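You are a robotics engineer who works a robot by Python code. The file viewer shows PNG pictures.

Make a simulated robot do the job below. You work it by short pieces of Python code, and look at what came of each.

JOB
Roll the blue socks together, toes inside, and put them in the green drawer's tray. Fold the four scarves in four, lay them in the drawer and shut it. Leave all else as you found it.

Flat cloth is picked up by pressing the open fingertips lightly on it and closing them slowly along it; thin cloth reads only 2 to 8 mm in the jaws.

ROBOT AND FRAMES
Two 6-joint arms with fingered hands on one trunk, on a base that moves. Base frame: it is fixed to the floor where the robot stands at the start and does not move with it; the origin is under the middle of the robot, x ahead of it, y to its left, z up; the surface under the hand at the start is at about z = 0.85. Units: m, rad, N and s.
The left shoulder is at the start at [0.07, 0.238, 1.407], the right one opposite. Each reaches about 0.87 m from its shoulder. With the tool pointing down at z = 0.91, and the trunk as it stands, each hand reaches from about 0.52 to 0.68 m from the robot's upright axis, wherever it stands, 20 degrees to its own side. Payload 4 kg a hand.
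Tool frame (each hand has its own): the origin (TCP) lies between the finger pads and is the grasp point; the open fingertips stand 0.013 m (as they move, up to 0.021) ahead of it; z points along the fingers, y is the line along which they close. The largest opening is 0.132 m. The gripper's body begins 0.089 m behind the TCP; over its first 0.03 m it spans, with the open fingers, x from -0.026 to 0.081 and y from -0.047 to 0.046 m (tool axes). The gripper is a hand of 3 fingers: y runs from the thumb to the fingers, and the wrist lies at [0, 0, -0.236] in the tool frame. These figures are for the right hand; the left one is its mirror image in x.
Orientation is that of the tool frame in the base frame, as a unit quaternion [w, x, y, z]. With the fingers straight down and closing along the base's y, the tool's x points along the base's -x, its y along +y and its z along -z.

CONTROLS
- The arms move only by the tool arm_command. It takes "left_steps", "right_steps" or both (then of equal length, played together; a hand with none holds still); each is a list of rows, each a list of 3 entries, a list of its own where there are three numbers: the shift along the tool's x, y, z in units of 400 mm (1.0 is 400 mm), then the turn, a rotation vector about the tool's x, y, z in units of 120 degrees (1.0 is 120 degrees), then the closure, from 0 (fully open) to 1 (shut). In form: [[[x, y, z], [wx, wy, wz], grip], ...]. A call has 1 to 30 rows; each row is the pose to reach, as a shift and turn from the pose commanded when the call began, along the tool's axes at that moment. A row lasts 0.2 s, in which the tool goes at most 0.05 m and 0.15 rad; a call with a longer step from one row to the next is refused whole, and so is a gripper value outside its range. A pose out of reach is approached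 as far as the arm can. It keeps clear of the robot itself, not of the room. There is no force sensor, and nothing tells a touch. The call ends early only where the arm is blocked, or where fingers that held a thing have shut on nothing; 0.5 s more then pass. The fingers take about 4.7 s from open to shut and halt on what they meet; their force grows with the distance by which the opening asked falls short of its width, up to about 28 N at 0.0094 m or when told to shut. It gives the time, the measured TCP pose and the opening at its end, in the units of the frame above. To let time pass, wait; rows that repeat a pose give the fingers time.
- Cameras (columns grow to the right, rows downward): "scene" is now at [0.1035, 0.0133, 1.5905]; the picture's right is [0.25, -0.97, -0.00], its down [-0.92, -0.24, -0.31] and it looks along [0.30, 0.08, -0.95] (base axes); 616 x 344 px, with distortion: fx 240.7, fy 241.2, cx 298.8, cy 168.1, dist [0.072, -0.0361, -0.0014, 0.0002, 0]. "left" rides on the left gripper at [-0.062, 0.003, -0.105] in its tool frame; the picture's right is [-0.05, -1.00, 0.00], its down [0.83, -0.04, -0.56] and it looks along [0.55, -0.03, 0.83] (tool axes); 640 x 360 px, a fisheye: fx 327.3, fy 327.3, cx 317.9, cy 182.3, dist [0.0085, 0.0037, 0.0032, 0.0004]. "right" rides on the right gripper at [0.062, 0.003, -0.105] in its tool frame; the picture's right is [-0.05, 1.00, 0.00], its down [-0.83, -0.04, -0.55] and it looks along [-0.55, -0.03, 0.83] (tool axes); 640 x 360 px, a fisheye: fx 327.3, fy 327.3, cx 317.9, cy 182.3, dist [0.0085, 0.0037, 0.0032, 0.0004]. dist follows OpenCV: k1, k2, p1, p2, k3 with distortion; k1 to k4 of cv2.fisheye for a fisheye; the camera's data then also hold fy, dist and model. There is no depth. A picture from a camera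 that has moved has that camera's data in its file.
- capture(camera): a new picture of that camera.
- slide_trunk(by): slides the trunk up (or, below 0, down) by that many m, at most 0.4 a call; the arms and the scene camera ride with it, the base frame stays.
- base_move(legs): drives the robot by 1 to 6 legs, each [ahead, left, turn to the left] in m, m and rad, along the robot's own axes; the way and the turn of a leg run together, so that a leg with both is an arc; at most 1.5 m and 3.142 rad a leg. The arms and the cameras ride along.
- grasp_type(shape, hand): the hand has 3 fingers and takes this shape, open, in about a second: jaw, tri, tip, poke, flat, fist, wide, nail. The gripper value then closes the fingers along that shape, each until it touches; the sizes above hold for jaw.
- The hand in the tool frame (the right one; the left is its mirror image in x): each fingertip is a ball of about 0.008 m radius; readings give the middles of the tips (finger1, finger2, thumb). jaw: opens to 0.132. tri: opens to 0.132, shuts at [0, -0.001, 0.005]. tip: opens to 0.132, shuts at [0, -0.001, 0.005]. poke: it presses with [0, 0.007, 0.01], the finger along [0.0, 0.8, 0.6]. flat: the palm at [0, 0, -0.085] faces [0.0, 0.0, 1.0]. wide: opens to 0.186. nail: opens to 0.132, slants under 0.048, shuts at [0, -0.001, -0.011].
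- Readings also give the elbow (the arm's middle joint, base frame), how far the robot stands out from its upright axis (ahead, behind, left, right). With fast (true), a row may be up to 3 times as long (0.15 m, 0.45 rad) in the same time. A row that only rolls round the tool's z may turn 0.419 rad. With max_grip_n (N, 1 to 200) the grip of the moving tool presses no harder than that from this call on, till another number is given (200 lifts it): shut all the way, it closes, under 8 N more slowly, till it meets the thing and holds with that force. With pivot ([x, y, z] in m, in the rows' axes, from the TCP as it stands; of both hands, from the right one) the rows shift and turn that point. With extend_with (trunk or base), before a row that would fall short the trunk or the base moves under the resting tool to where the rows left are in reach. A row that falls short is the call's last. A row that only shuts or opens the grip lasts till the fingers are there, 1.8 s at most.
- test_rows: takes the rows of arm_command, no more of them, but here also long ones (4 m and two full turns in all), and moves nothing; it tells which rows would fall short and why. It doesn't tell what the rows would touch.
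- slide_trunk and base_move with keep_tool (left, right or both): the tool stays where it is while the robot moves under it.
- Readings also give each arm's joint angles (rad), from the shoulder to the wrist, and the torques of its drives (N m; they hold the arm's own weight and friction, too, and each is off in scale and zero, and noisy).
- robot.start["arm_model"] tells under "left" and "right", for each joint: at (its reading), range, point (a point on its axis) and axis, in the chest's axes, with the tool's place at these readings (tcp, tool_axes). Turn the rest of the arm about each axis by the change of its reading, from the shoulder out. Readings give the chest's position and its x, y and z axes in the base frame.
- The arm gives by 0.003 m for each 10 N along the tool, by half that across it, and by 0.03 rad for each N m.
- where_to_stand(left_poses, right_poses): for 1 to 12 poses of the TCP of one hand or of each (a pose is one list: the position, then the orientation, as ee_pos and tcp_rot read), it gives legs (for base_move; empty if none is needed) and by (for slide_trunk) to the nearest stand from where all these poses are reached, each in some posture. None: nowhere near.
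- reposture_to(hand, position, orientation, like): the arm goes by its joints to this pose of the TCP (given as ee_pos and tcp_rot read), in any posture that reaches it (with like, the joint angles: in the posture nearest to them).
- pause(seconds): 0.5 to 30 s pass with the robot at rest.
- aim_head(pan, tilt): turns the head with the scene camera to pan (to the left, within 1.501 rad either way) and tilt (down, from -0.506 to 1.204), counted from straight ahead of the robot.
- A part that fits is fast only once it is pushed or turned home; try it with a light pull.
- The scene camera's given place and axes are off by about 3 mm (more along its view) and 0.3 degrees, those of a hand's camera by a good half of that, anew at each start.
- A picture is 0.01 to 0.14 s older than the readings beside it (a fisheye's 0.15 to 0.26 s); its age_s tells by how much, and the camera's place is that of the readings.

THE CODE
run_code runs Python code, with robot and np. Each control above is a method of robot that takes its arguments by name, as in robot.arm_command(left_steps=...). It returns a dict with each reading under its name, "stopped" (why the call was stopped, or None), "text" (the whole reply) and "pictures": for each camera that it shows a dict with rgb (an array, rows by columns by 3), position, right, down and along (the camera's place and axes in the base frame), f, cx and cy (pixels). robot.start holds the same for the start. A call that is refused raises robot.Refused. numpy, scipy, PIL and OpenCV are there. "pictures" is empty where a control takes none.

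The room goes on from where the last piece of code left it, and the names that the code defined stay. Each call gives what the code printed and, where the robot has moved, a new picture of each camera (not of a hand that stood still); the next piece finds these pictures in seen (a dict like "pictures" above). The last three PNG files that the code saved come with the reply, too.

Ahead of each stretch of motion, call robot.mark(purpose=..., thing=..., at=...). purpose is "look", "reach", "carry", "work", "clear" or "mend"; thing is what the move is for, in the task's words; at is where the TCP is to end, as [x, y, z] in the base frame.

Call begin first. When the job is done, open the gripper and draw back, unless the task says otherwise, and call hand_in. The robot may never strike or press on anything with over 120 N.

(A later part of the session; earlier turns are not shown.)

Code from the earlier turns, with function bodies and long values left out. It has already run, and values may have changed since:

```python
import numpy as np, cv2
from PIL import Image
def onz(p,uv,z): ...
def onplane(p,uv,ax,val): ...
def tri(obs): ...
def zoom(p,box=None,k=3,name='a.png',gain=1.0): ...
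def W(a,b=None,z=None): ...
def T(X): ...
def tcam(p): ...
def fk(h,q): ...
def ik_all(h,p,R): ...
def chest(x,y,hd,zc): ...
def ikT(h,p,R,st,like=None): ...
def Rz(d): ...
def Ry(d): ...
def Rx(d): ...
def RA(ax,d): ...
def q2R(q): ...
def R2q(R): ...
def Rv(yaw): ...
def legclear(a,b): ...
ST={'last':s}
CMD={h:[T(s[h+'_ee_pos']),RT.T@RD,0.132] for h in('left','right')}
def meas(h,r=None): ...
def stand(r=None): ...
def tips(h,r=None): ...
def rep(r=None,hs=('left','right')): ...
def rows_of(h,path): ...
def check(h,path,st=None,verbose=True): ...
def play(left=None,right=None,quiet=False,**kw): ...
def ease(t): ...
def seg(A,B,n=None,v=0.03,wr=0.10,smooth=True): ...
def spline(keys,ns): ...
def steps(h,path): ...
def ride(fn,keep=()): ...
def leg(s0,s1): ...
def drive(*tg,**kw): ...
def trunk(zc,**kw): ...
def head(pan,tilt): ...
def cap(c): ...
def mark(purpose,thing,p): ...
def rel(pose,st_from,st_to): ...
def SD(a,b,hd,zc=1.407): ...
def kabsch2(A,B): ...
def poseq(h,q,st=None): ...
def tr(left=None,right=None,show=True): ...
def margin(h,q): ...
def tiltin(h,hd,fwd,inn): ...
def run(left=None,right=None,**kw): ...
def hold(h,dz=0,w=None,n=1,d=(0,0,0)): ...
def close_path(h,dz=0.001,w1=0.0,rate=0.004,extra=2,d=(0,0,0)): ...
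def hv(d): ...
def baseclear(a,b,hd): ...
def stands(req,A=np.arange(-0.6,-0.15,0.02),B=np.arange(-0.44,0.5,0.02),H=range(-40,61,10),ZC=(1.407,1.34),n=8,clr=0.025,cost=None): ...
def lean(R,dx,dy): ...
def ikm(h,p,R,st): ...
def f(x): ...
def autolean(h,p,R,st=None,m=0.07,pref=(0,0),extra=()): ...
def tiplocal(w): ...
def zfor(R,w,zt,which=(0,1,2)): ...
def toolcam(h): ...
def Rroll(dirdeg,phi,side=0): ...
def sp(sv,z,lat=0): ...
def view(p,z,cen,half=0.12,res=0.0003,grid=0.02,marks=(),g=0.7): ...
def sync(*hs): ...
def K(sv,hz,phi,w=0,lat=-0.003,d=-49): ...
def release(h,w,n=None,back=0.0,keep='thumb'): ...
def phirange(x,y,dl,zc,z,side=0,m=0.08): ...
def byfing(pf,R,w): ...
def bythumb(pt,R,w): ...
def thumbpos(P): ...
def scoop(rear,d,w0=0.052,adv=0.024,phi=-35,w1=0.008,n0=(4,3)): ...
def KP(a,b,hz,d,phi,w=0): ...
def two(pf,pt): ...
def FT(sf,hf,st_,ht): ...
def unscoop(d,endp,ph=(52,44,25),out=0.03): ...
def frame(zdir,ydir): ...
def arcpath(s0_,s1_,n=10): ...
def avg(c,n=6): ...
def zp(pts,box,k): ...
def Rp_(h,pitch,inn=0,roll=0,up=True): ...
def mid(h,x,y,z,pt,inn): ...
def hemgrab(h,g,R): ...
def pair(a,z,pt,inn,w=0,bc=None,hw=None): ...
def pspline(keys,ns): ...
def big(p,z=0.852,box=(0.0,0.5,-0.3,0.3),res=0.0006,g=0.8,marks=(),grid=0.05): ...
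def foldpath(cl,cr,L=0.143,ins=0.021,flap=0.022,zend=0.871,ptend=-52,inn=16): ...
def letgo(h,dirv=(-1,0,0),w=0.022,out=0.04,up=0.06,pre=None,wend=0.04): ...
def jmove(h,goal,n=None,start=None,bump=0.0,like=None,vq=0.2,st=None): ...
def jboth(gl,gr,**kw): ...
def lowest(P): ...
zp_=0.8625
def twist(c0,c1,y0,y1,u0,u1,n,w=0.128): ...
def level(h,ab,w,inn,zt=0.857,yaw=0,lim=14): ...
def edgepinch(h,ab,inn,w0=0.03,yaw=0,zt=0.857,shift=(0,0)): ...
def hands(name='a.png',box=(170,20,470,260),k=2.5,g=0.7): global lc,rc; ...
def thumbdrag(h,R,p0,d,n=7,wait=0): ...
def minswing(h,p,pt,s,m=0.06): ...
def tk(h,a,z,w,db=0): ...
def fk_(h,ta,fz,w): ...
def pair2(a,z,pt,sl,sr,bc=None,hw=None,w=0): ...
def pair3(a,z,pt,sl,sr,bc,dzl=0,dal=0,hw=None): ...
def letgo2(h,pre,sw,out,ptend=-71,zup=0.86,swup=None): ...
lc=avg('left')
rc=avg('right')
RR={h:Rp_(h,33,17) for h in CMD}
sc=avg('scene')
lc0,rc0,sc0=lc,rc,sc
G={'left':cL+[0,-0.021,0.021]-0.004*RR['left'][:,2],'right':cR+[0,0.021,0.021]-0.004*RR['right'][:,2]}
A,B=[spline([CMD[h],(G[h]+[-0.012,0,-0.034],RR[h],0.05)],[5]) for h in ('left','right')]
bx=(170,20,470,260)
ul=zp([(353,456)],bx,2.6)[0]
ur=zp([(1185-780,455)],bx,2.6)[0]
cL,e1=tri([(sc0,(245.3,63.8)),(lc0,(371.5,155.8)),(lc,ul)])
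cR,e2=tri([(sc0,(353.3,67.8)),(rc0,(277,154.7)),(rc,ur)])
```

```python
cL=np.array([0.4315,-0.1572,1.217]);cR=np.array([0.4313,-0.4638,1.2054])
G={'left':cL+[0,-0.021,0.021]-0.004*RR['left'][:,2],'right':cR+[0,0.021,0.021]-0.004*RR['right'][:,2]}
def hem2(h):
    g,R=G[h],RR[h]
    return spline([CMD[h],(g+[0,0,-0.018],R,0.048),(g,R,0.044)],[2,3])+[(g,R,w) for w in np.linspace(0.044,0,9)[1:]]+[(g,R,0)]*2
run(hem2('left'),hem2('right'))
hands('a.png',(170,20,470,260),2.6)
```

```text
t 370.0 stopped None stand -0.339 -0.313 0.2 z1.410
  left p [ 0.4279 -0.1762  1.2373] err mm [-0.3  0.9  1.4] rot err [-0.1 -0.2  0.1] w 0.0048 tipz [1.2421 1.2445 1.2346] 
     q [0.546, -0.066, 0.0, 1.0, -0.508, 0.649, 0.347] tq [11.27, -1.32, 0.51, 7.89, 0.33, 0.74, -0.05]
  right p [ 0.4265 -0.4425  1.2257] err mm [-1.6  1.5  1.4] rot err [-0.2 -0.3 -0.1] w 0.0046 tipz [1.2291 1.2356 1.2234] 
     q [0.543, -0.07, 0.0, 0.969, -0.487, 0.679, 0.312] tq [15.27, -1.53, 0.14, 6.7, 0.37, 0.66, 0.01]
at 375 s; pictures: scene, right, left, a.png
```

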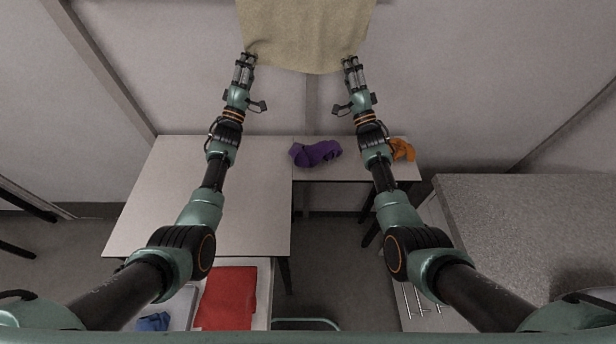

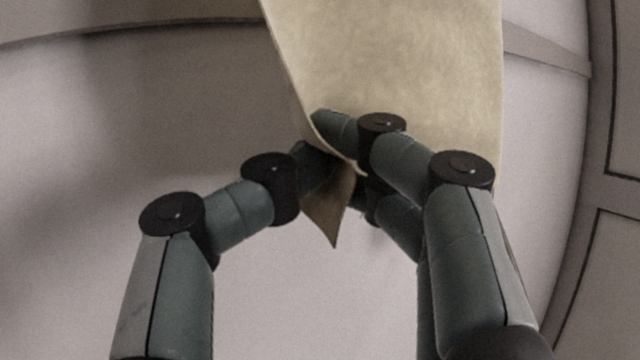

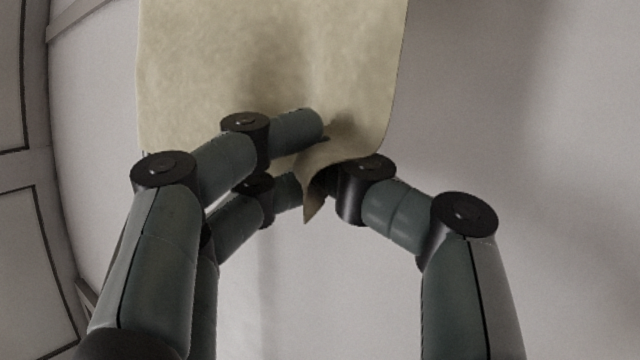

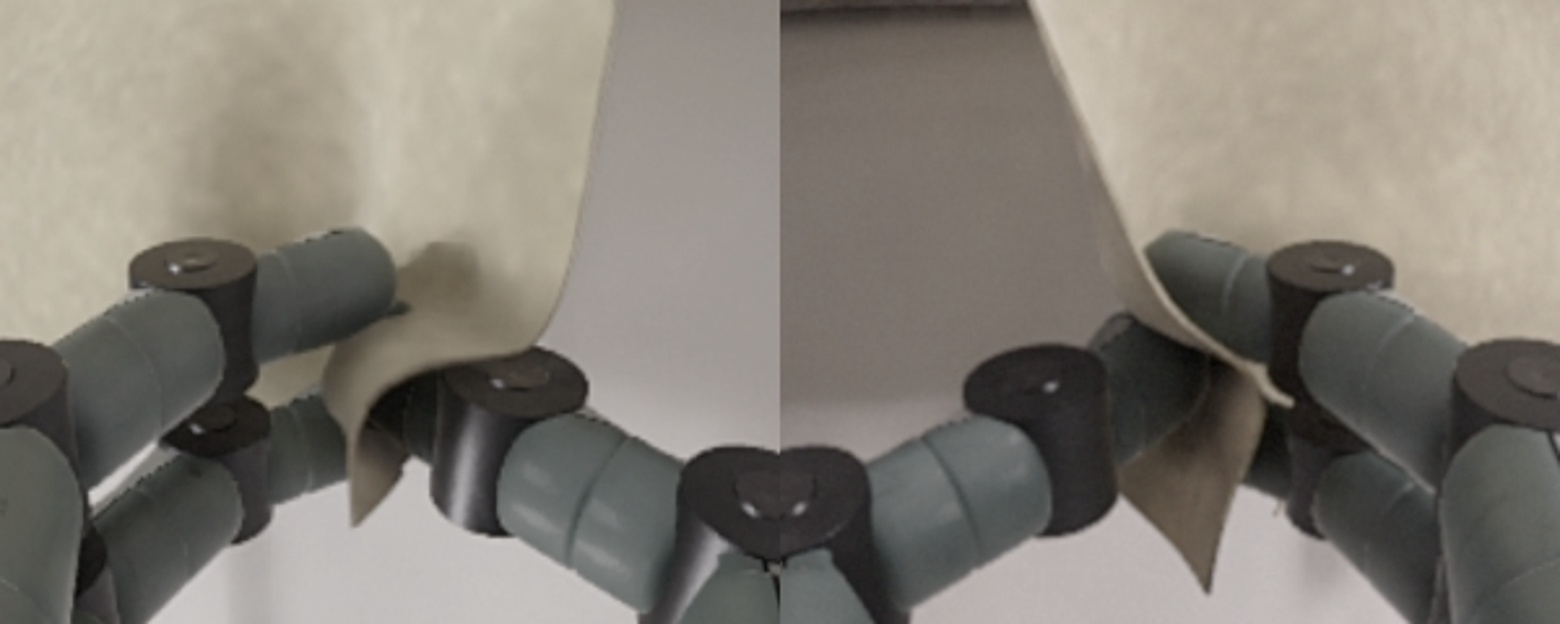

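```python
BC=(CMD['left'][0][1]+CMD['right'][0][1])/2;HW=(CMD['left'][0][1]-CMD['right'][0][1])/2;print(BC,HW)
keys=[pair(0.33,1.218,25,19),pair(0.225,1.20,10,21,hw=0.135),pair(0.135,1.185,-14,24,hw=0.136)]
A,B=pspline(keys,[6,6,7]);check('left',A);check('right',B)
mark('carry','beige scarf',B[-1][0])
run(A,B)
robot.pause(seconds=0.5) if False else None
hands('a.png',(140,0,500,300),2.2)
sc=avg('scene');zoom(sc,(180,90,440,300),4,'b.png',1.2)
```

```text
-0.3105 0.13346948681889093
 check left rows 19 worst margin,joint,row (0.025, 3, 18) max jump 0.19 q end [-0.38 -0.04  0.    2.49 -2.58  0.89  2.71]
 check right rows 19 worst margin,joint,row (0.021, 3, 18) max jump 0.20 q end [-0.39 -0.08  0.    2.49 -2.58  0.9   2.68]
t 380.2 stopped None stand -0.342 -0.313 0.2 z1.410
  left p [ 0.135  -0.1739  1.1859] err mm [0.  0.6 0.9] rot err [-0.1 -0.1  0.3] w 0.0035 tipz [1.192  1.1871 1.1844] 
     q [-0.379, -0.047, 0.0, 2.492, -2.581, 0.887, 2.712] tq [1.39, 0.03, 0.58, 7.56, 0.52, -0.79, -0.01]
  right p [ 0.1334 -0.4448  1.1841] err mm [-1.6  1.7 -0.9] rot err [-0.5 -0.5 -0.3] w 0.0041 tipz [1.189  1.1894 1.1827] 
     q [-0.398, -0.119, 0.0, 2.494, -2.585, 0.895, 2.635] tq [2.59, -1.09, 0.1, 6.36, 0.53, -0.79, -0.06]
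at 383 s; pictures: scene, right, left, a.png, b.png
```

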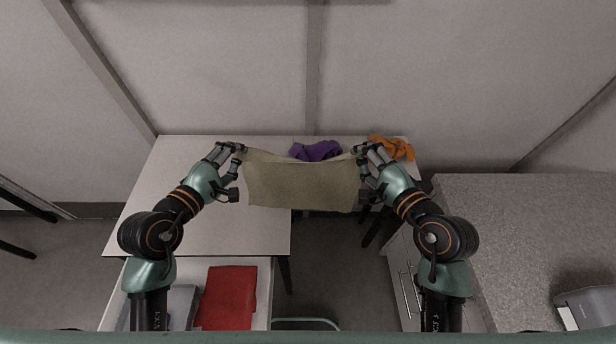

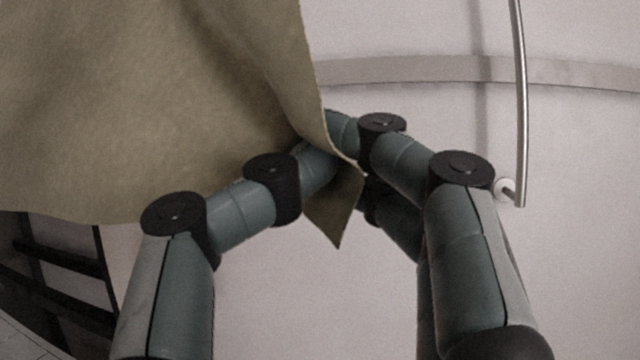

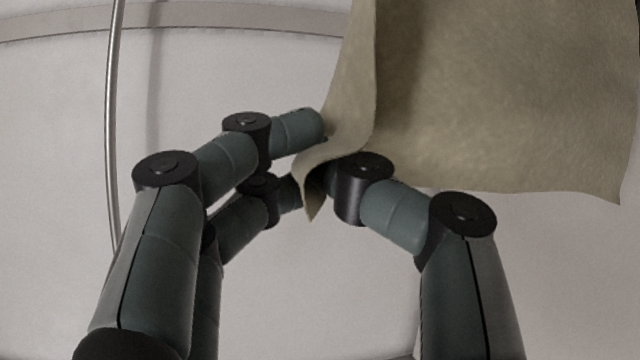

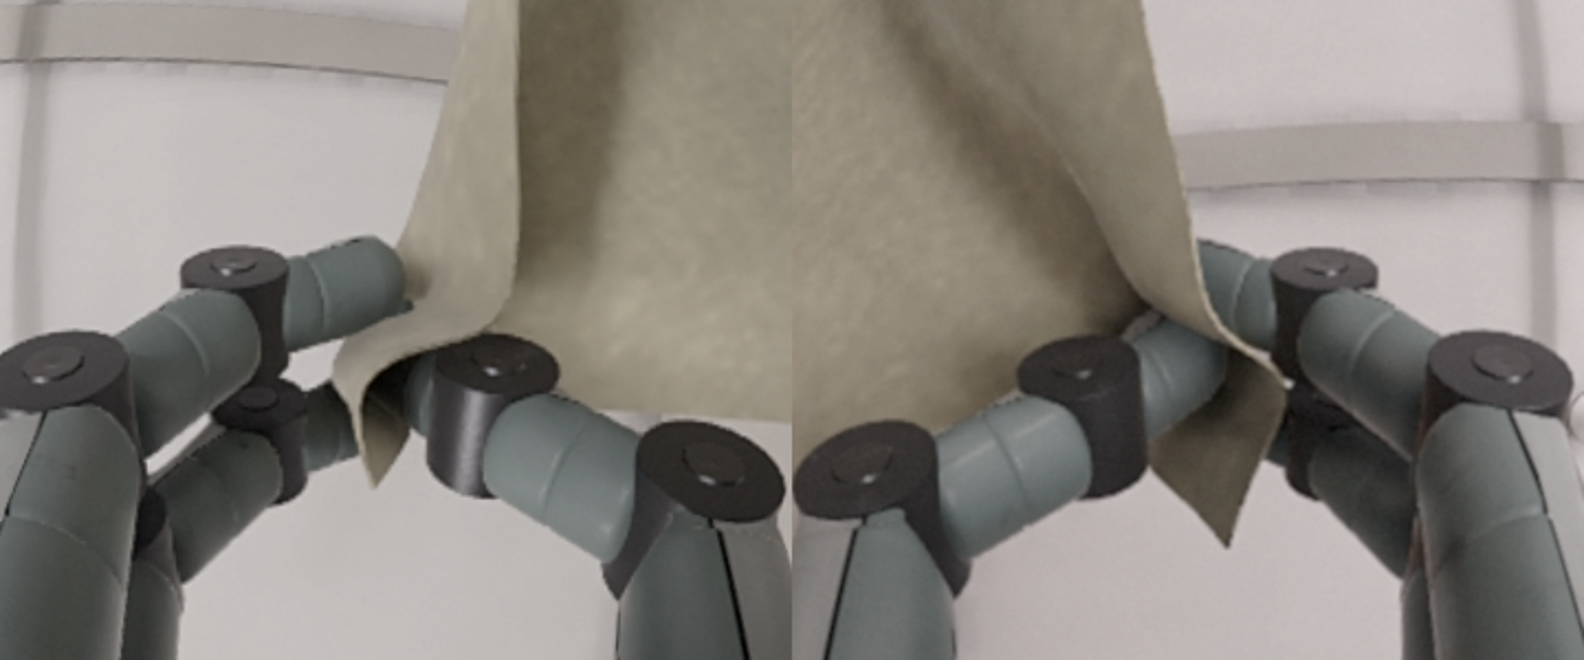

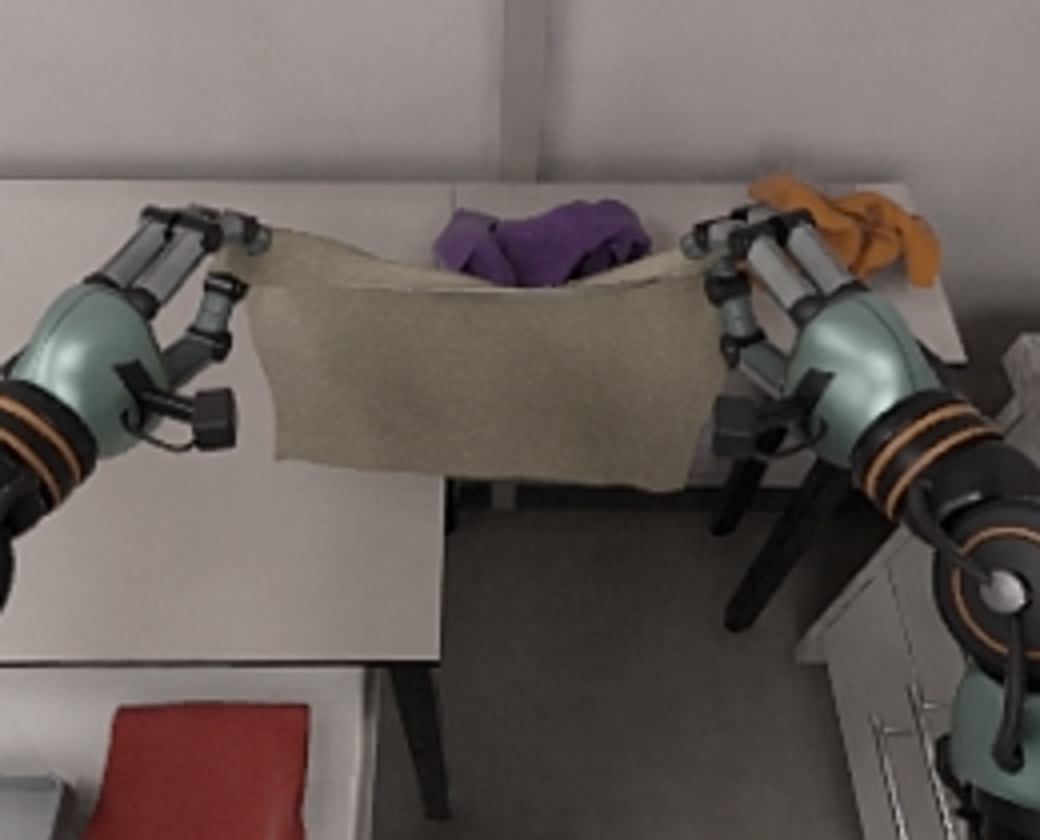

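```python
u=zp([(275,459),(685,488),(480,473)],(180,90,440,300),4)
bl,e=tri([(sc,u[0]),(lc,(619,205))]);print(bl,e)
print(onz(sc,u,bl[2]))
s=SD(-0.35,-0.09,0,1.41)
CM0={h:list(CMD[h]) for h in CMD}
for h in CMD: CMD[h]=list(rel(CMD[h],stand(),s))
BC=(CMD['left'][0][1]+CMD['right'][0][1])/2;HW=0.136
keys=[pair(0.135,1.160,-17,23),pair(0.185,1.140,-23,21),pair(0.30,1.03,-36,16),pair(0.345,0.99,-41,14)]
A,B=pspline(keys,[3,4,7,4]);check('left',A,s);check('right',B,s)
q=np.array(ST['last']['right_joint angles'])
for p,R,w in B:
    q,m,j=ikT('right',p,R,s,like=q);print(p.round(3),q.round(2),round(m,2),j)
for h in CMD: CMD[h]=CM0[h]
```

```text
[ 0.1472 -0.1445  0.8961] [array([-0.3,  0.2]), array([-0.5, -1.1])]
[[ 0.148  -0.1453  0.8961]
 [ 0.1235 -0.4791  0.8961]
 [ 0.1357 -0.3139  0.8961]]
 check left rows 18 worst margin,joint,row (-0.085, 4, 17) max jump 0.10 q end [ 0.34 -0.11  0.    1.38 -2.95  0.89  2.97]
 check right rows 18 worst margin,joint,row (-0.09, 4, 17) max jump 0.10 q end [ 0.34 -0.11  0.    1.38 -2.95  0.89  2.97]
[ 0.128 -0.225  1.176] [-0.38 -0.09  0.    2.47 -2.59  0.9   2.68] 0.05 3
[ 0.131 -0.225  1.167] [-0.37 -0.09  0.    2.45 -2.6   0.9   2.68] 0.07 3
[ 0.135 -0.225  1.16 ] [-0.36 -0.1   0.    2.43 -2.62  0.91  2.69] 0.09 3
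[ 0.143 -0.225  1.155] [-0.33 -0.11  0.    2.4  -2.65  0.94  2.71] 0.11 1
[ 0.155 -0.225  1.15 ] [-0.28 -0.12  0.    2.37 -2.68  0.97  2.74] 0.09 1
[ 0.17  -0.225  1.146] [-0.22 -0.13  0.    2.33 -2.72  1.    2.77] 0.08 1
[ 0.185 -0.225  1.14 ] [-0.17 -0.13  0.    2.28 -2.75  1.02  2.79] 0.08 1
[ 0.2   -0.225  1.13 ] [-0.12 -0.13  0.    2.22 -2.78  1.04  2.82] 0.07 1
[ 0.217 -0.225  1.116] [-0.07 -0.14  0.    2.15 -2.81  1.04  2.83] 0.06 4
[ 0.234 -0.225  1.098] [-0.02 -0.13  0.    2.06 -2.83  1.02  2.85] 0.03 4
[ 0.252 -0.225  1.08 ] [ 0.02 -0.13  0.    1.96 -2.85  1.    2.87] 0.01 4
[ 0.27  -0.225  1.061] [ 0.08 -0.12  0.    1.87 -2.87  0.98  2.88] -0.0 4
[ 0.286 -0.225  1.044] [ 0.13 -0.12  0.    1.77 -2.88  0.96  2.9 ] -0.02 4
[ 0.3   -0.225  1.03 ] [ 0.18 -0.12  0.    1.68 -2.9   0.95  2.92] -0.04 4
[ 0.313 -0.225  1.018] [ 0.22 -0.12  0.    1.61 -2.92  0.93  2.93] -0.05 4
[ 0.324 -0.225  1.008] [ 0.26 -0.11  0.    1.53 -2.93  0.92  2.94] -0.07 4
[ 0.335 -0.225  0.998] [ 0.3  -0.11  0.    1.45 -2.94  0.9   2.95] -0.08 4
[ 0.345 -0.225  0.99 ] [ 0.34 -0.11  0.    1.38 -2.95  0.89  2.97] -0.09 4
at 383 s; pictures: none, as the robot has not moved
```

```python
s=SD(-0.35,-0.09,0,1.41)
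def trace(h,P,s=None,q=None):
    s=s or stand();q=np.array(ST['last'][h+'_joint angles']) if q is None else q;o=[]
    for p,R,w in P:
        q2,m,j=ikT(h,p,R,s,like=q);o.append('%.2f/%d'%(m,j))
        if q2 is not None:q=q2
    print(h,' '.join(o));return q
for h in CMD: CMD[h]=list(rel(CM0[h],stand(),s))
BC=(CMD['left'][0][1]+CMD['right'][0][1])/2
for sw in (24,27):
    keys=[pair(0.135,1.162,-17,24),pair(0.185,1.140,-23,24),pair(0.30,1.03,-36,sw),pair(0.36,0.972,-42,sw),pair(0.33,0.98,-43,sw),pair(0.26,0.955,-45,sw),pair(0.21,0.91,-48,sw),pair(0.19,0.871,-50,sw),pair(0.15,0.871,-50,sw),pair(0.13,0.95,-50,sw)]
    A,B=pspline(keys,[2,2,3,2,1,2,2,2,1,1]);trace('left',A,s);trace('right',B,s)
for h in CMD: CMD[h]=list(CM0[h])
print(baseclear(-0.35,-0.09,0),min(baseclear(-0.345,b,0) for b in np.arange(-0.31,-0.09,0.02)))
```

```text
left 0.06/3 0.09/3 0.15/3 0.17/6 0.15/6 0.16/6 0.17/6 0.23/6 0.25/6 0.19/6 0.16/6 0.16/6 0.17/6 0.19/6 0.22/6 0.23/6 0.24/6 0.10/6
right 0.05/3 0.09/3 0.15/3 0.18/6 0.15/6 0.16/6 0.18/6 0.22/6 0.25/6 0.18/6 0.16/6 0.16/6 0.17/6 0.19/6 0.22/6 0.23/6 0.24/6 0.10/6
left 0.06/3 0.09/3 0.15/3 0.17/6 0.15/6 0.17/6 0.22/6 0.28/6 0.31/6 0.24/6 0.21/6 0.20/6 0.21/6 0.23/6 0.27/6 0.29/6 0.28/6 0.12/6
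right 0.05/3 0.09/3 0.15/3 0.18/6 0.15/6 0.18/6 0.22/6 0.28/6 0.31/6 0.24/6 0.21/6 0.20/6 0.21/6 0.23/6 0.27/6 0.29/6 0.28/6 0.12/6
0.11593216162394329 0.10500000000000001
at 383 s; pictures: none, as the robot has not moved
```

```python
mark('carry','beige scarf',[0.128,-0.225,1.185])
drive((-0.35,-0.09,0))
BC=(CMD['left'][0][1]+CMD['right'][0][1])/2;HW=0.137;print(BC)
def pz(a,z,pt,sw,dzr=0,hw=None):
    L,R=pair(a,z,pt,sw,hw=hw);return L,(R[0]+[0,0,dzr],R[1],0)
keys=[pz(0.135,1.160,-17,24,0.008),pz(0.185,1.135,-23,24,0.008),pz(0.29,1.035,-36,24,0.006),pz(0.35,0.972,-42,24,0.004)]
A,B=pspline(keys,[3,5,7,5])
mark('work','beige scarf',B[-1][0])
run(A,B)
sc=avg('scene');lc=avg('left');rc=avg('right')
Image.fromarray(big(sc,0.852,(0.05,0.45,-0.3,0.15),res=0.0005,grid=0.02)).save('a.png')
```

```text
t 385.1 stopped None stand -0.351 -0.090 0.0 z1.410
  left p [0.127  0.0469 1.1855] err mm [0.  0.6 0.9] rot err [-0.1 -0.1  0.3] w 0.0028 tipz [1.1916 1.1867 1.184 ] 
     q [-0.379, -0.047, 0.0, 2.491, -2.58, 0.885, 2.709] tq [0.79, -0.16, 0.27, 7.74, 0.6, -0.81, 0.02]
  right p [ 0.1245 -0.2236  1.1847] err mm [-1.6  1.7 -0.9] rot err [-0.5 -0.5 -0.3] w 0.0041 tipz [1.1896 1.19   1.1833] 
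     q [-0.398, -0.12, 0.0, 2.494, -2.583, 0.894, 2.635] tq [1.6, -1.91, 0.16, 6.53, 0.37, -0.7, -0.05]
-0.0895229231840492
t 390.8 stopped None stand -0.348 -0.093 0.0 z1.410
  left p [0.3517 0.0472 0.9721] err mm [ 1.7 -0.3  0.1] rot err [ 0.  -0.3  0.2] w 0.0021 tipz [0.9776 0.9682 0.9709] 
     q [0.387, -0.005, 0.0, 1.257, -2.595, 0.878, 2.77] tq [9.34, 0.34, 0.5, 8.58, 0.42, -0.47, 0.03]
  right p [ 0.3523 -0.2294  0.976 ] err mm [ 2.3 -2.9  0. ] rot err [-0.2 -0.7 -0.2] w 0.0036 tipz [0.9809 0.9762 0.9763] 
     q [0.386, -0.012, 0.0, 1.269, -2.608, 0.88, 2.773] tq [13.41, -0.51, 0.2, 6.8, 0.46, -0.54, -0.02]
at 391 s; pictures: scene, right, left, a.png
```

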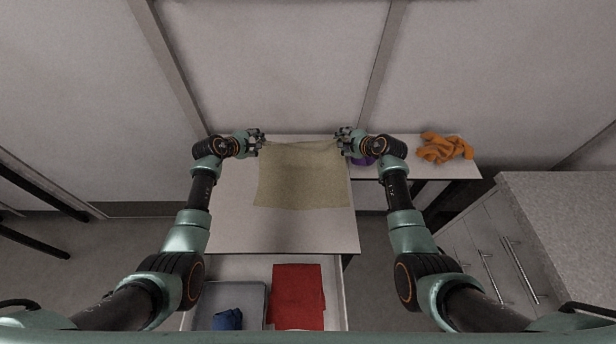

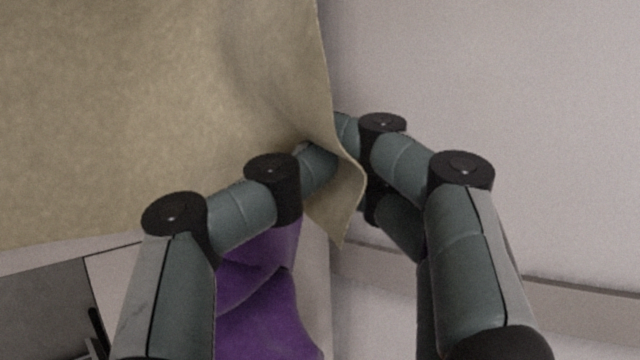

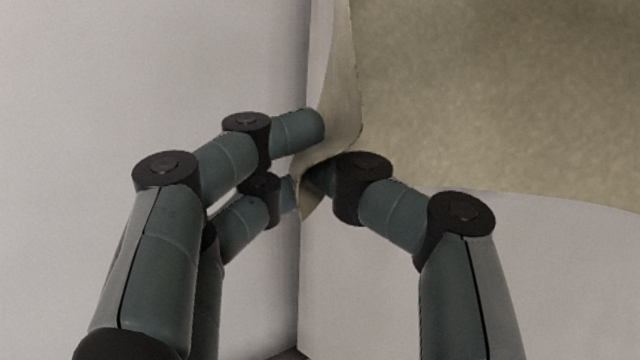

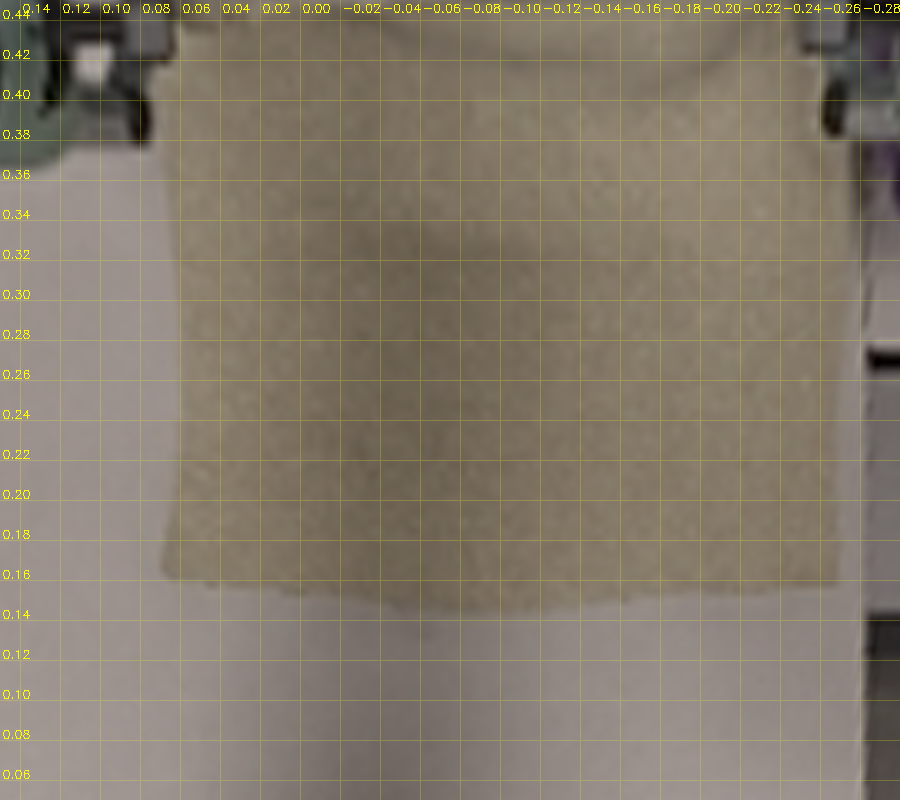

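```python
def pb(a,z,pt,sw,bc,hw=None,dal=0):
    L,R=pair(a,z,pt,sw,bc=bc,hw=hw);return (L[0]+[dal,0,0],L[1],0),R
keys=[pb(0.32,0.972,-43,24,-0.093),pb(0.262,0.948,-45,24,-0.097,0.138,0.002),pb(0.222,0.908,-48,24,-0.099,0.139,0.004),pb(0.208,0.874,-51,24,-0.10,0.14,0.004)]
A,B=pspline(keys,[3,4,4,4])
run(A,B)
sc=avg('scene');lc=avg('left');rc=avg('right')
Image.fromarray(big(sc,0.854,(0.05,0.45,-0.3,0.15),res=0.0005,grid=0.02)).save('a.png')
Image.fromarray(np.hstack([view(lc,0.854,(0.24,0.02),half=0.12,res=0.0003,grid=0.02),view(rc,0.854,(0.24,-0.22),half=0.12,res=0.0003,grid=0.02)])).save('b.png')
```

```text
t 394.5 stopped None stand -0.349 -0.093 0.0 z1.410
  left p [0.2136 0.0386 0.8746] err mm [ 1.6 -1.4  0.6] rot err [ 0.1 -0.3  0.3] w 0.002 tipz [0.8796 0.8698 0.8736] 
     q [0.031, -0.03, 0.0, 1.484, -2.632, 0.901, 2.793] tq [5.17, -0.53, 0.5, 8.13, 0.21, -0.4, 0.04]
  right p [ 0.2106 -0.2425  0.873 ] err mm [ 2.6 -2.5 -1. ] rot err [-0.3 -0.7 -0.3] w 0.0036 tipz [0.8776 0.8712 0.8734] 
     q [0.017, 0.016, 0.0, 1.492, -2.587, 0.89, 2.782] tq [7.59, 0.08, 0.1, 7.15, 0.25, -0.37, 0.06]
at 394 s; pictures: scene, right, left, a.png, b.png
```

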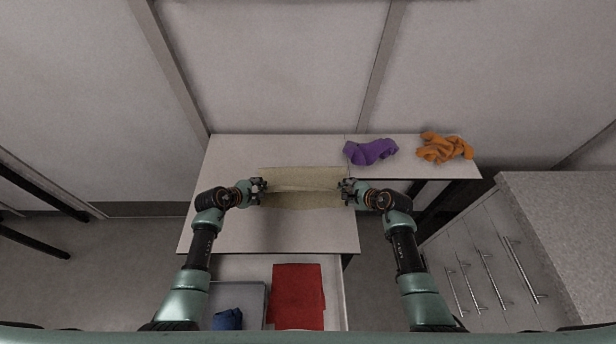

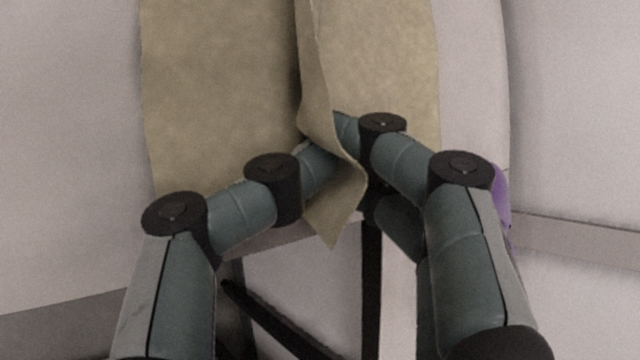

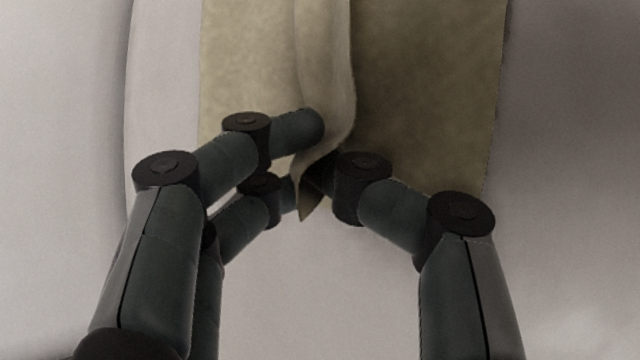

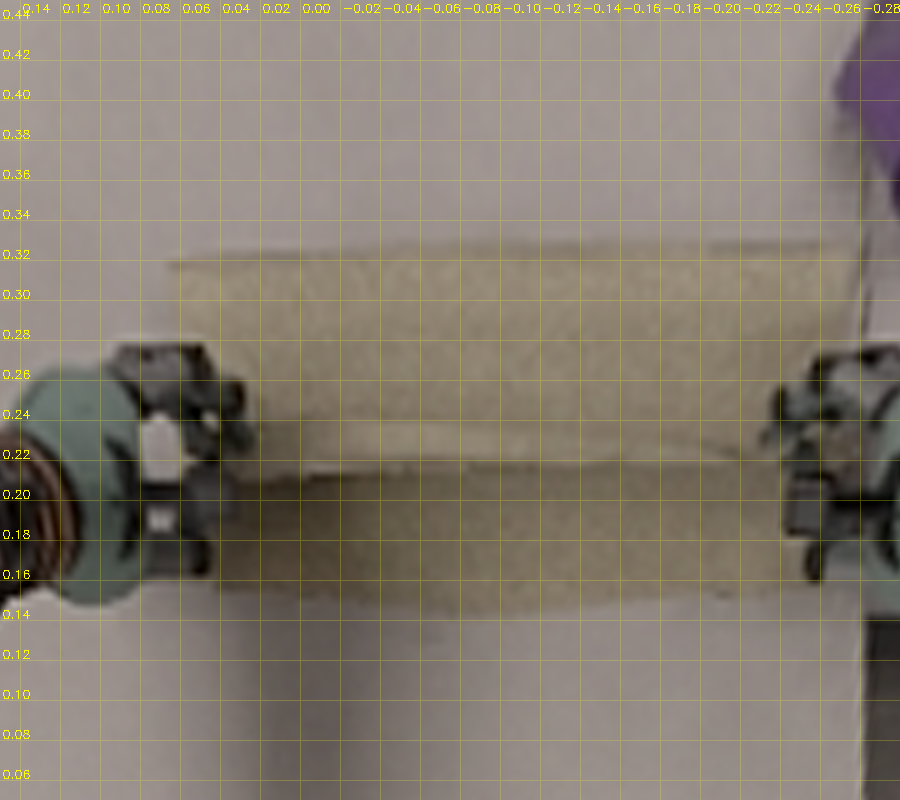

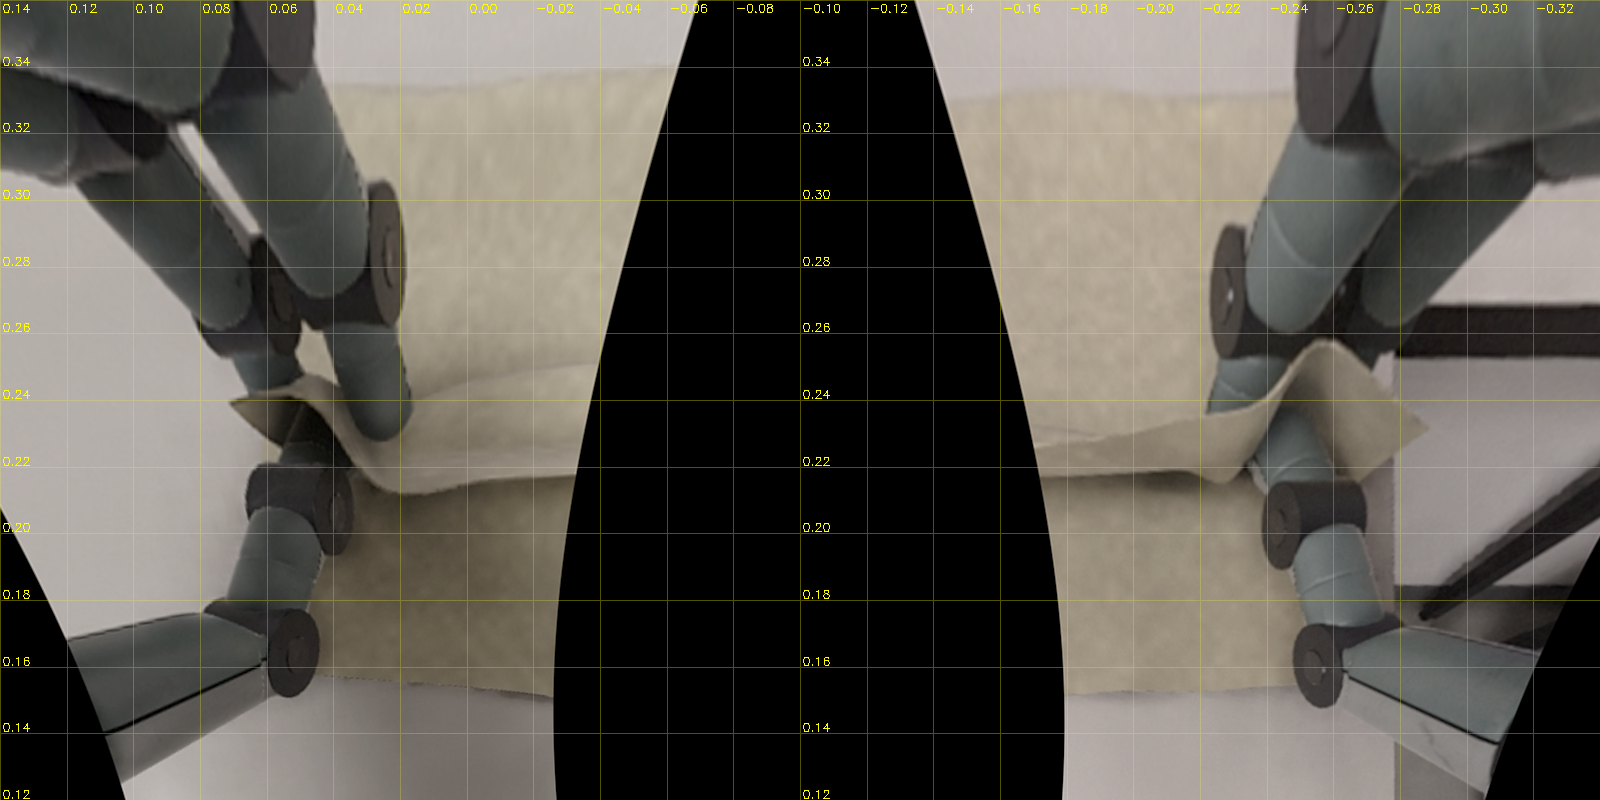

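```python
L,R=pb(0.199,0.870,-52,24,-0.10,0.139,0.006)
A=letgo('left',pre=L,out=0.036);B=letgo('right',pre=R,out=0.036)
trace('left',A);trace('right',B);print(lowest(A))
run(A[:3],B[:3],quiet=True)
mark('clear','beige scarf',B[-1][0])
run(A[3:],B[3:])
sc=avg('scene');lc=avg('left');rc=avg('right')
Image.fromarray(big(sc,0.854,(0.05,0.45,-0.3,0.15),res=0.0005,grid=0.02)).save('a.png')
Image.fromarray(np.hstack([view(lc,0.854,(0.24,0.02),half=0.12,res=0.0003,grid=0.02),view(rc,0.854,(0.24,-0.22),half=0.12,res=0.0003,grid=0.02)])).save('b.png')
```

```text
left 0.21/6 0.21/6 0.21/6 0.20/6 0.20/6 0.20/6 0.20/6 0.19/6 0.19/6 0.19/6 0.19/6 0.18/6 0.17/6 0.15/6 0.12/6 0.09/6
right 0.21/6 0.21/6 0.21/6 0.21/6 0.20/6 0.20/6 0.20/6 0.20/6 0.19/6 0.19/6 0.19/6 0.18/6 0.17/6 0.14/6 0.11/6 0.07/6
0.853
t 398.5 stopped None stand -0.350 -0.093 0.0 z1.410
  left p [0.1688 0.0382 0.9413] err mm [ 0.7 -0.8  0.2] rot err [ 0.  -0.2  0.4] w 0.0405 tipz [0.9588 0.9509 0.9212] 
     q [-0.105, -0.044, 0.0, 1.847, -2.716, 1.122, 2.918] tq [4.56, -0.72, 0.7, 7.78, 0.59, -0.55, -0.02]
  right p [ 0.1636 -0.2412  0.9395] err mm [ 1.4 -2.2 -1.6] rot err [-0.4 -0.4 -0.4] w 0.0396 tipz [0.9571 0.9495 0.9185] 
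     q [-0.126, 0.017, 0.0, 1.861, -2.669, 1.105, 2.93] tq [6.46, 0.12, 0.23, 6.6, 0.51, -0.54, -0.04]
at 398 s; pictures: scene, right, left, a.png, b.png
```

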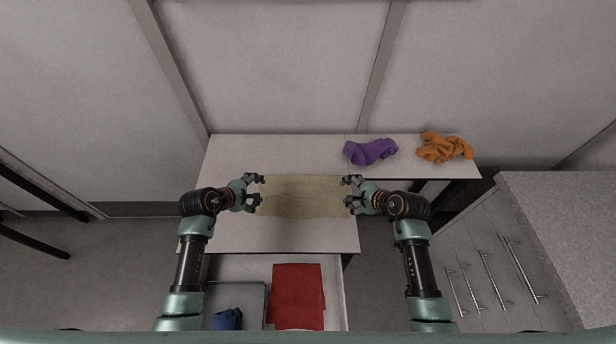

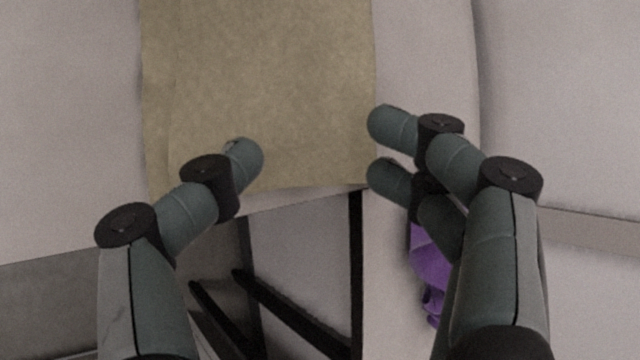

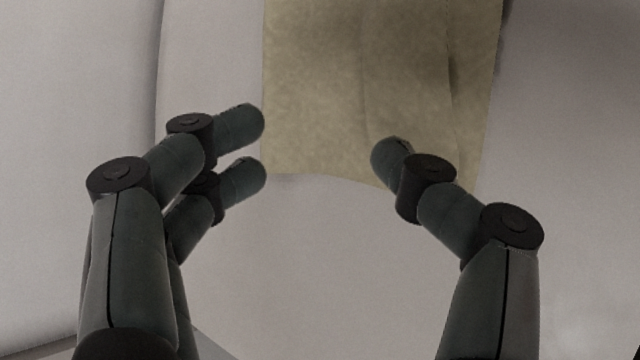

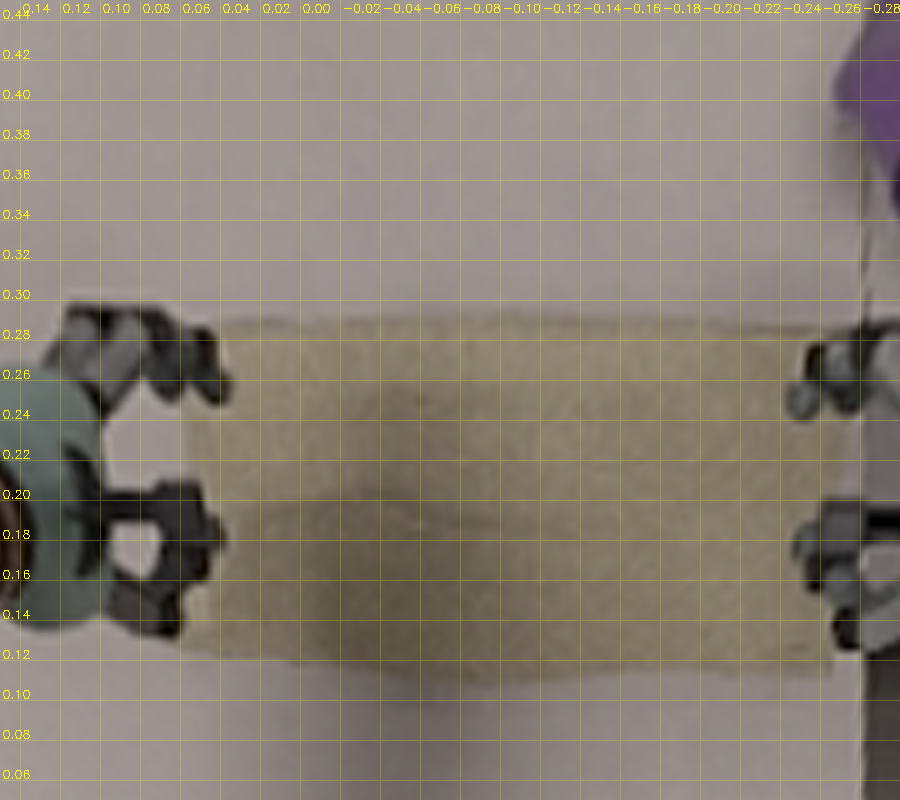

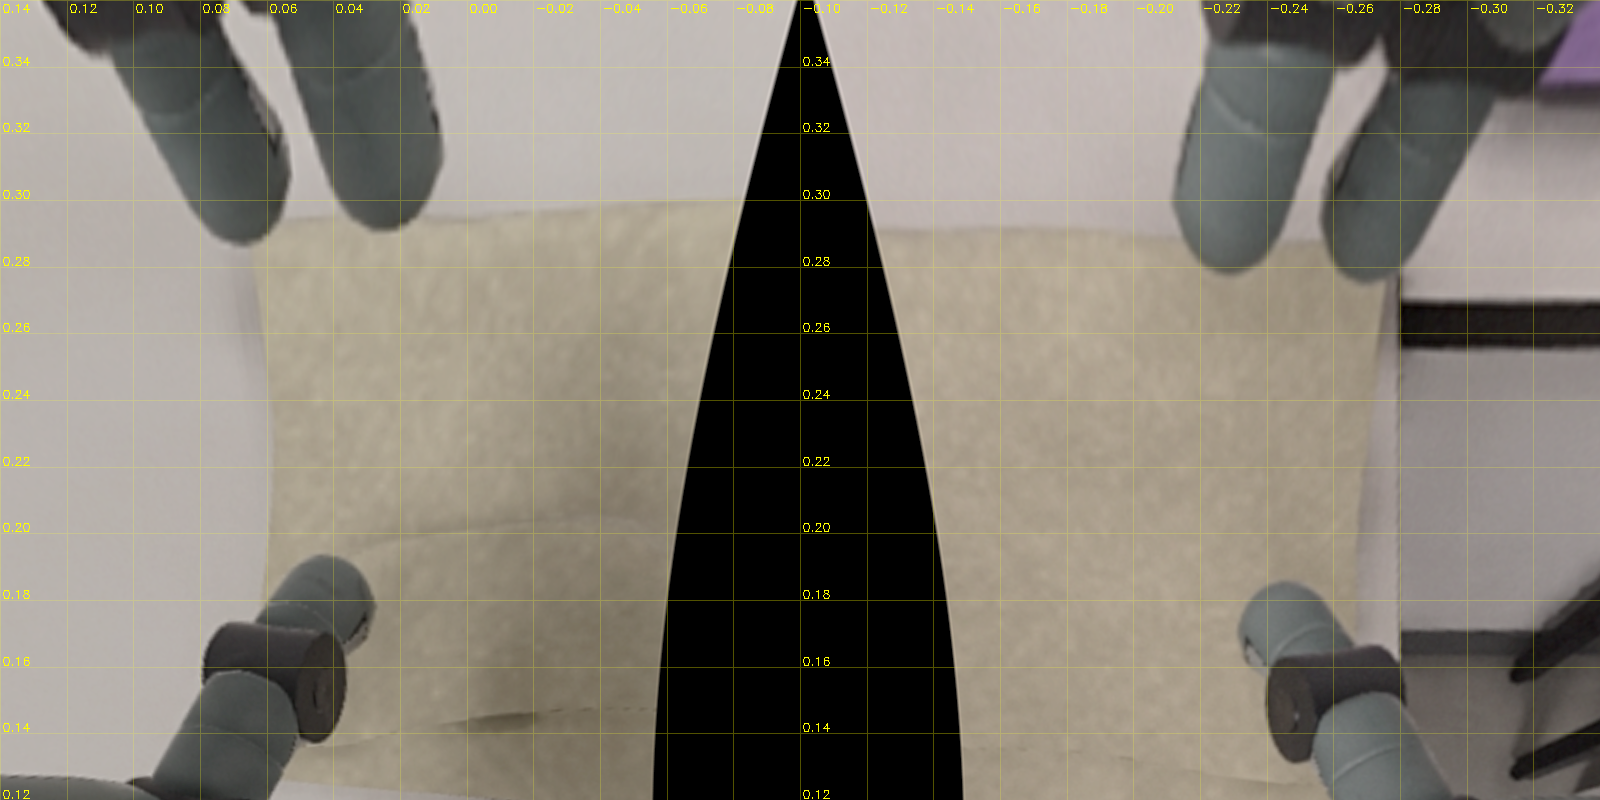

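```python
print(zp_)
c0=np.array([0.203,-0.101,0]);ST2=SD(-0.35,-0.262,0,1.41)
gl=rel((np.array([c0[0],c0[1],0.93]),Rv(90),0.128),ST2,stand())
gr=(np.array([0.20,-0.093-0.17,0.99]),Rp_('right',-55,20),0.04)
ql=ikT('left',gl[0],gl[1],stand());qr=ikT('right',gr[0],gr[1],stand());print(ql,qr)
A=jmove('left',gl,like=ql[0]);B=jmove('right',gr,like=qr[0]);n=max(len(A),len(B));print(len(A),len(B))
A=jmove('left',gl,n=n,like=ql[0]);B=jmove('right',gr,n=n,like=qr[0])
for (p,R,w),(p2,R2,w2) in zip(A,B): print(p.round(3),R[:,2].round(2),p2.round(3),R2[:,2].round(2))
print(trace('left',A),trace('right',B))
r=robot.test_rows(left_steps=rows_of('left',A[:30]),right_steps=rows_of('right',B[:30]));print(r['text'])
```

```text
0.8625
(array([ 0.4617, -0.175 ,  0.    ,  1.2773, -0.1586, -1.745 ,  1.6219]), np.float64(0.06110100928161255), 1) (array([ 0.0483,  0.0522,  0.    ,  1.8724,  0.4062, -1.322 , -0.0752]), np.float64(0.4403952461769182), 1)
30 25
[0.181 0.032 0.953] [ 0.6  -0.43 -0.67] [ 0.171 -0.231  0.954] [ 0.6   0.44 -0.67]
[0.195 0.025 0.967] [ 0.65 -0.46 -0.61] [ 0.181 -0.223  0.969] [ 0.63  0.48 -0.61]
[0.21  0.019 0.984] [ 0.69 -0.48 -0.54] [ 0.192 -0.216  0.988] [ 0.67  0.51 -0.54]
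[0.227 0.014 1.004] [ 0.74 -0.49 -0.46] [ 0.203 -0.21   1.01 ] [ 0.72  0.53 -0.45]
[0.243 0.013 1.026] [ 0.79 -0.5  -0.37] [ 0.214 -0.207  1.033] [ 0.76  0.55 -0.36]
[0.26  0.014 1.049] [ 0.83 -0.48 -0.27] [ 0.224 -0.207  1.059] [ 0.79  0.55 -0.26]
[0.275 0.019 1.073] [ 0.87 -0.45 -0.17] [ 0.234 -0.21   1.085] [ 0.83  0.54 -0.16]
[0.29  0.029 1.096] [ 0.91 -0.4  -0.08] [ 0.244 -0.218  1.112] [ 0.86  0.5  -0.05]
[0.304 0.043 1.117] [ 0.94 -0.34  0.01] [ 0.252 -0.23   1.136] [0.89 0.45 0.04]
[0.316 0.061 1.136] [ 0.96 -0.25  0.08] [ 0.259 -0.247  1.158] [0.91 0.39 0.13]
[0.327 0.082 1.15 ] [ 0.98 -0.15  0.13] [ 0.266 -0.266  1.176] [0.93 0.3  0.19]
[0.335 0.106 1.158] [ 0.99 -0.04  0.16] [ 0.271 -0.289  1.189] [0.95 0.21 0.24]
[0.342 0.13  1.16 ] [0.98 0.07 0.17] [ 0.276 -0.313  1.196] [0.96 0.11 0.26]
[0.346 0.155 1.156] [0.97 0.19 0.14] [ 0.279 -0.337  1.197] [0.97 0.01 0.25]
[0.349 0.177 1.146] [0.95 0.29 0.09] [ 0.282 -0.359  1.192] [ 0.97 -0.08  0.22]
[0.349 0.196 1.13 ] [0.92 0.39 0.01] [ 0.284 -0.378  1.181] [ 0.97 -0.16  0.16]
[0.347 0.21  1.11 ] [ 0.88  0.46 -0.09] [ 0.285 -0.393  1.165] [ 0.97 -0.23  0.08]
[0.343 0.219 1.086] [ 0.84  0.51 -0.2 ] [ 0.285 -0.404  1.146] [ 0.96 -0.27 -0.01]
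[0.336 0.222 1.061] [ 0.78  0.54 -0.32] [ 0.284 -0.408  1.124] [ 0.95 -0.29 -0.11]
[0.328 0.22  1.035] [ 0.72  0.54 -0.44] [ 0.282 -0.407  1.102] [ 0.93 -0.28 -0.22]
[0.318 0.212 1.011] [ 0.65  0.52 -0.55] [ 0.278 -0.402  1.079] [ 0.91 -0.25 -0.32]
[0.306 0.2   0.989] [ 0.58  0.48 -0.66] [ 0.273 -0.391  1.059] [ 0.88 -0.21 -0.42]
[0.293 0.185 0.97 ] [ 0.5   0.43 -0.75] [ 0.266 -0.377  1.04 ] [ 0.85 -0.15 -0.51]
[0.28  0.167 0.954] [ 0.42  0.36 -0.83] [ 0.258 -0.361  1.025] [ 0.81 -0.08 -0.58]
[0.266 0.148 0.943] [ 0.34  0.3  -0.89] [ 0.249 -0.343  1.012] [ 0.77  0.   -0.64]
[0.252 0.13  0.935] [ 0.26  0.23 -0.94] [ 0.239 -0.325  1.003] [ 0.72  0.08 -0.69]
[0.238 0.112 0.93 ] [ 0.19  0.16 -0.97] [ 0.229 -0.307  0.997] [ 0.67  0.15 -0.72]
[0.225 0.095 0.928] [ 0.12  0.1  -0.99] [ 0.219 -0.29   0.993] [ 0.62  0.23 -0.75]
[0.213 0.081 0.928] [ 0.05  0.05 -1.  ] [ 0.209 -0.276  0.991] [ 0.58  0.29 -0.76]
[0.203 0.068 0.93 ] [ 0. -0. -1.] [ 0.2   -0.263  0.99 ] [ 0.54  0.34 -0.77]
left 0.11/6 0.14/6 0.17/6 0.20/6 0.23/1 0.22/1 0.21/1 0.20/1 0.19/1 0.18/1 0.17/1 0.16/1 0.15/1 0.14/1 0.12/1 0.11/1 0.10/1 0.09/1 0.08/1 0.07/1 0.06/1 0.05/1 0.05/1 0.05/1 0.06/1 0.06/1 0.06/1 0.06/1 0.06/1 0.06/1
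right 0.13/6 0.19/6 0.26/6 0.34/6 0.38/1 0.38/1 0.38/1 0.39/1 0.39/1 0.39/1 0.39/1 0.40/1 0.40/1 0.40/1 0.41/1 0.41/1 0.41/1 0.41/1 0.42/1 0.42/1 0.42/1 0.43/1 0.43/1 0.43/1 0.43/1 0.43/1 0.44/1 0.44/1 0.44/1 0.44/1
[ 0.4617 -0.175   0.      1.2773 -0.1586 -1.745   1.6219] [ 0.0483  0.0522  0.      1.8724  0.4062 -1.322  -0.0752]
every row is in reach
left fingertips at the last pose, as now bent (base frame): [[0.567, 0.122, 0.925], [0.543, 0.12, 0.925], [0.559, 0.064, 0.926]]
right fingertips at the last pose, as now bent (base frame): [[0.596, -0.225, 1.005], [0.602, -0.247, 0.998], [0.552, -0.239, 0.969]]
at 398 s; pictures: scene
```

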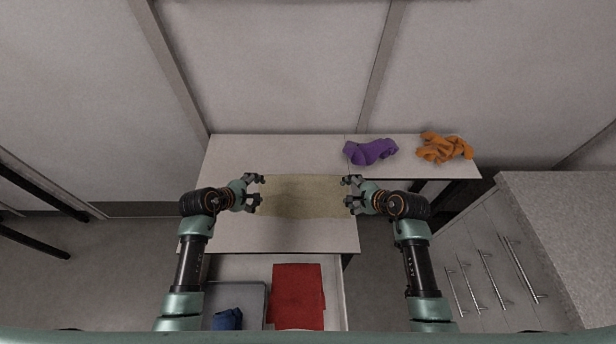

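```python
ST2=SD(-0.35,-0.27,0,1.41)
gl=rel((np.array([c0[0],c0[1],0.925]),Rv(90),0.128),ST2,stand())
A=jmove('left',gl,n=30,like=ql[0]);B=jmove('right',gr,n=30,like=qr[0]);print(steps('left',A),steps('right',B))
mark('reach','beige scarf',[c0[0],c0[1],zp_])
run(A,B)
```

```text
(np.float64(0.029), np.float64(0.137)) (np.float64(0.0289), np.float64(0.117))
t 405.0 stopped None stand -0.348 -0.093 0.0 z1.410
  left p [0.2042 0.0754 0.9253] err mm [ 1.  -0.9  0.7] rot err [0.  0.1 0. ] w 0.1277 tipz [0.9202 0.9206 0.9213] 
     q [0.452, -0.159, 0.0, 1.288, -0.145, -1.742, 1.614] tq [10.26, -1.68, 0.57, 6.97, 0.06, 0.05, 0.03]
  right p [ 0.2017 -0.2645  0.9888] err mm [ 1.7 -1.5 -1.2] rot err [-0.4 -0.6 -0.3] w 0.0398 tipz [1.0046 0.998  0.9687] 
     q [0.035, 0.049, 0.0, 1.887, 0.393, -1.307, -0.077] tq [8.56, 0.48, 0.25, 6.56, 0.42, 0.52, 0.04]
at 405 s; pictures: scene, right, left
```

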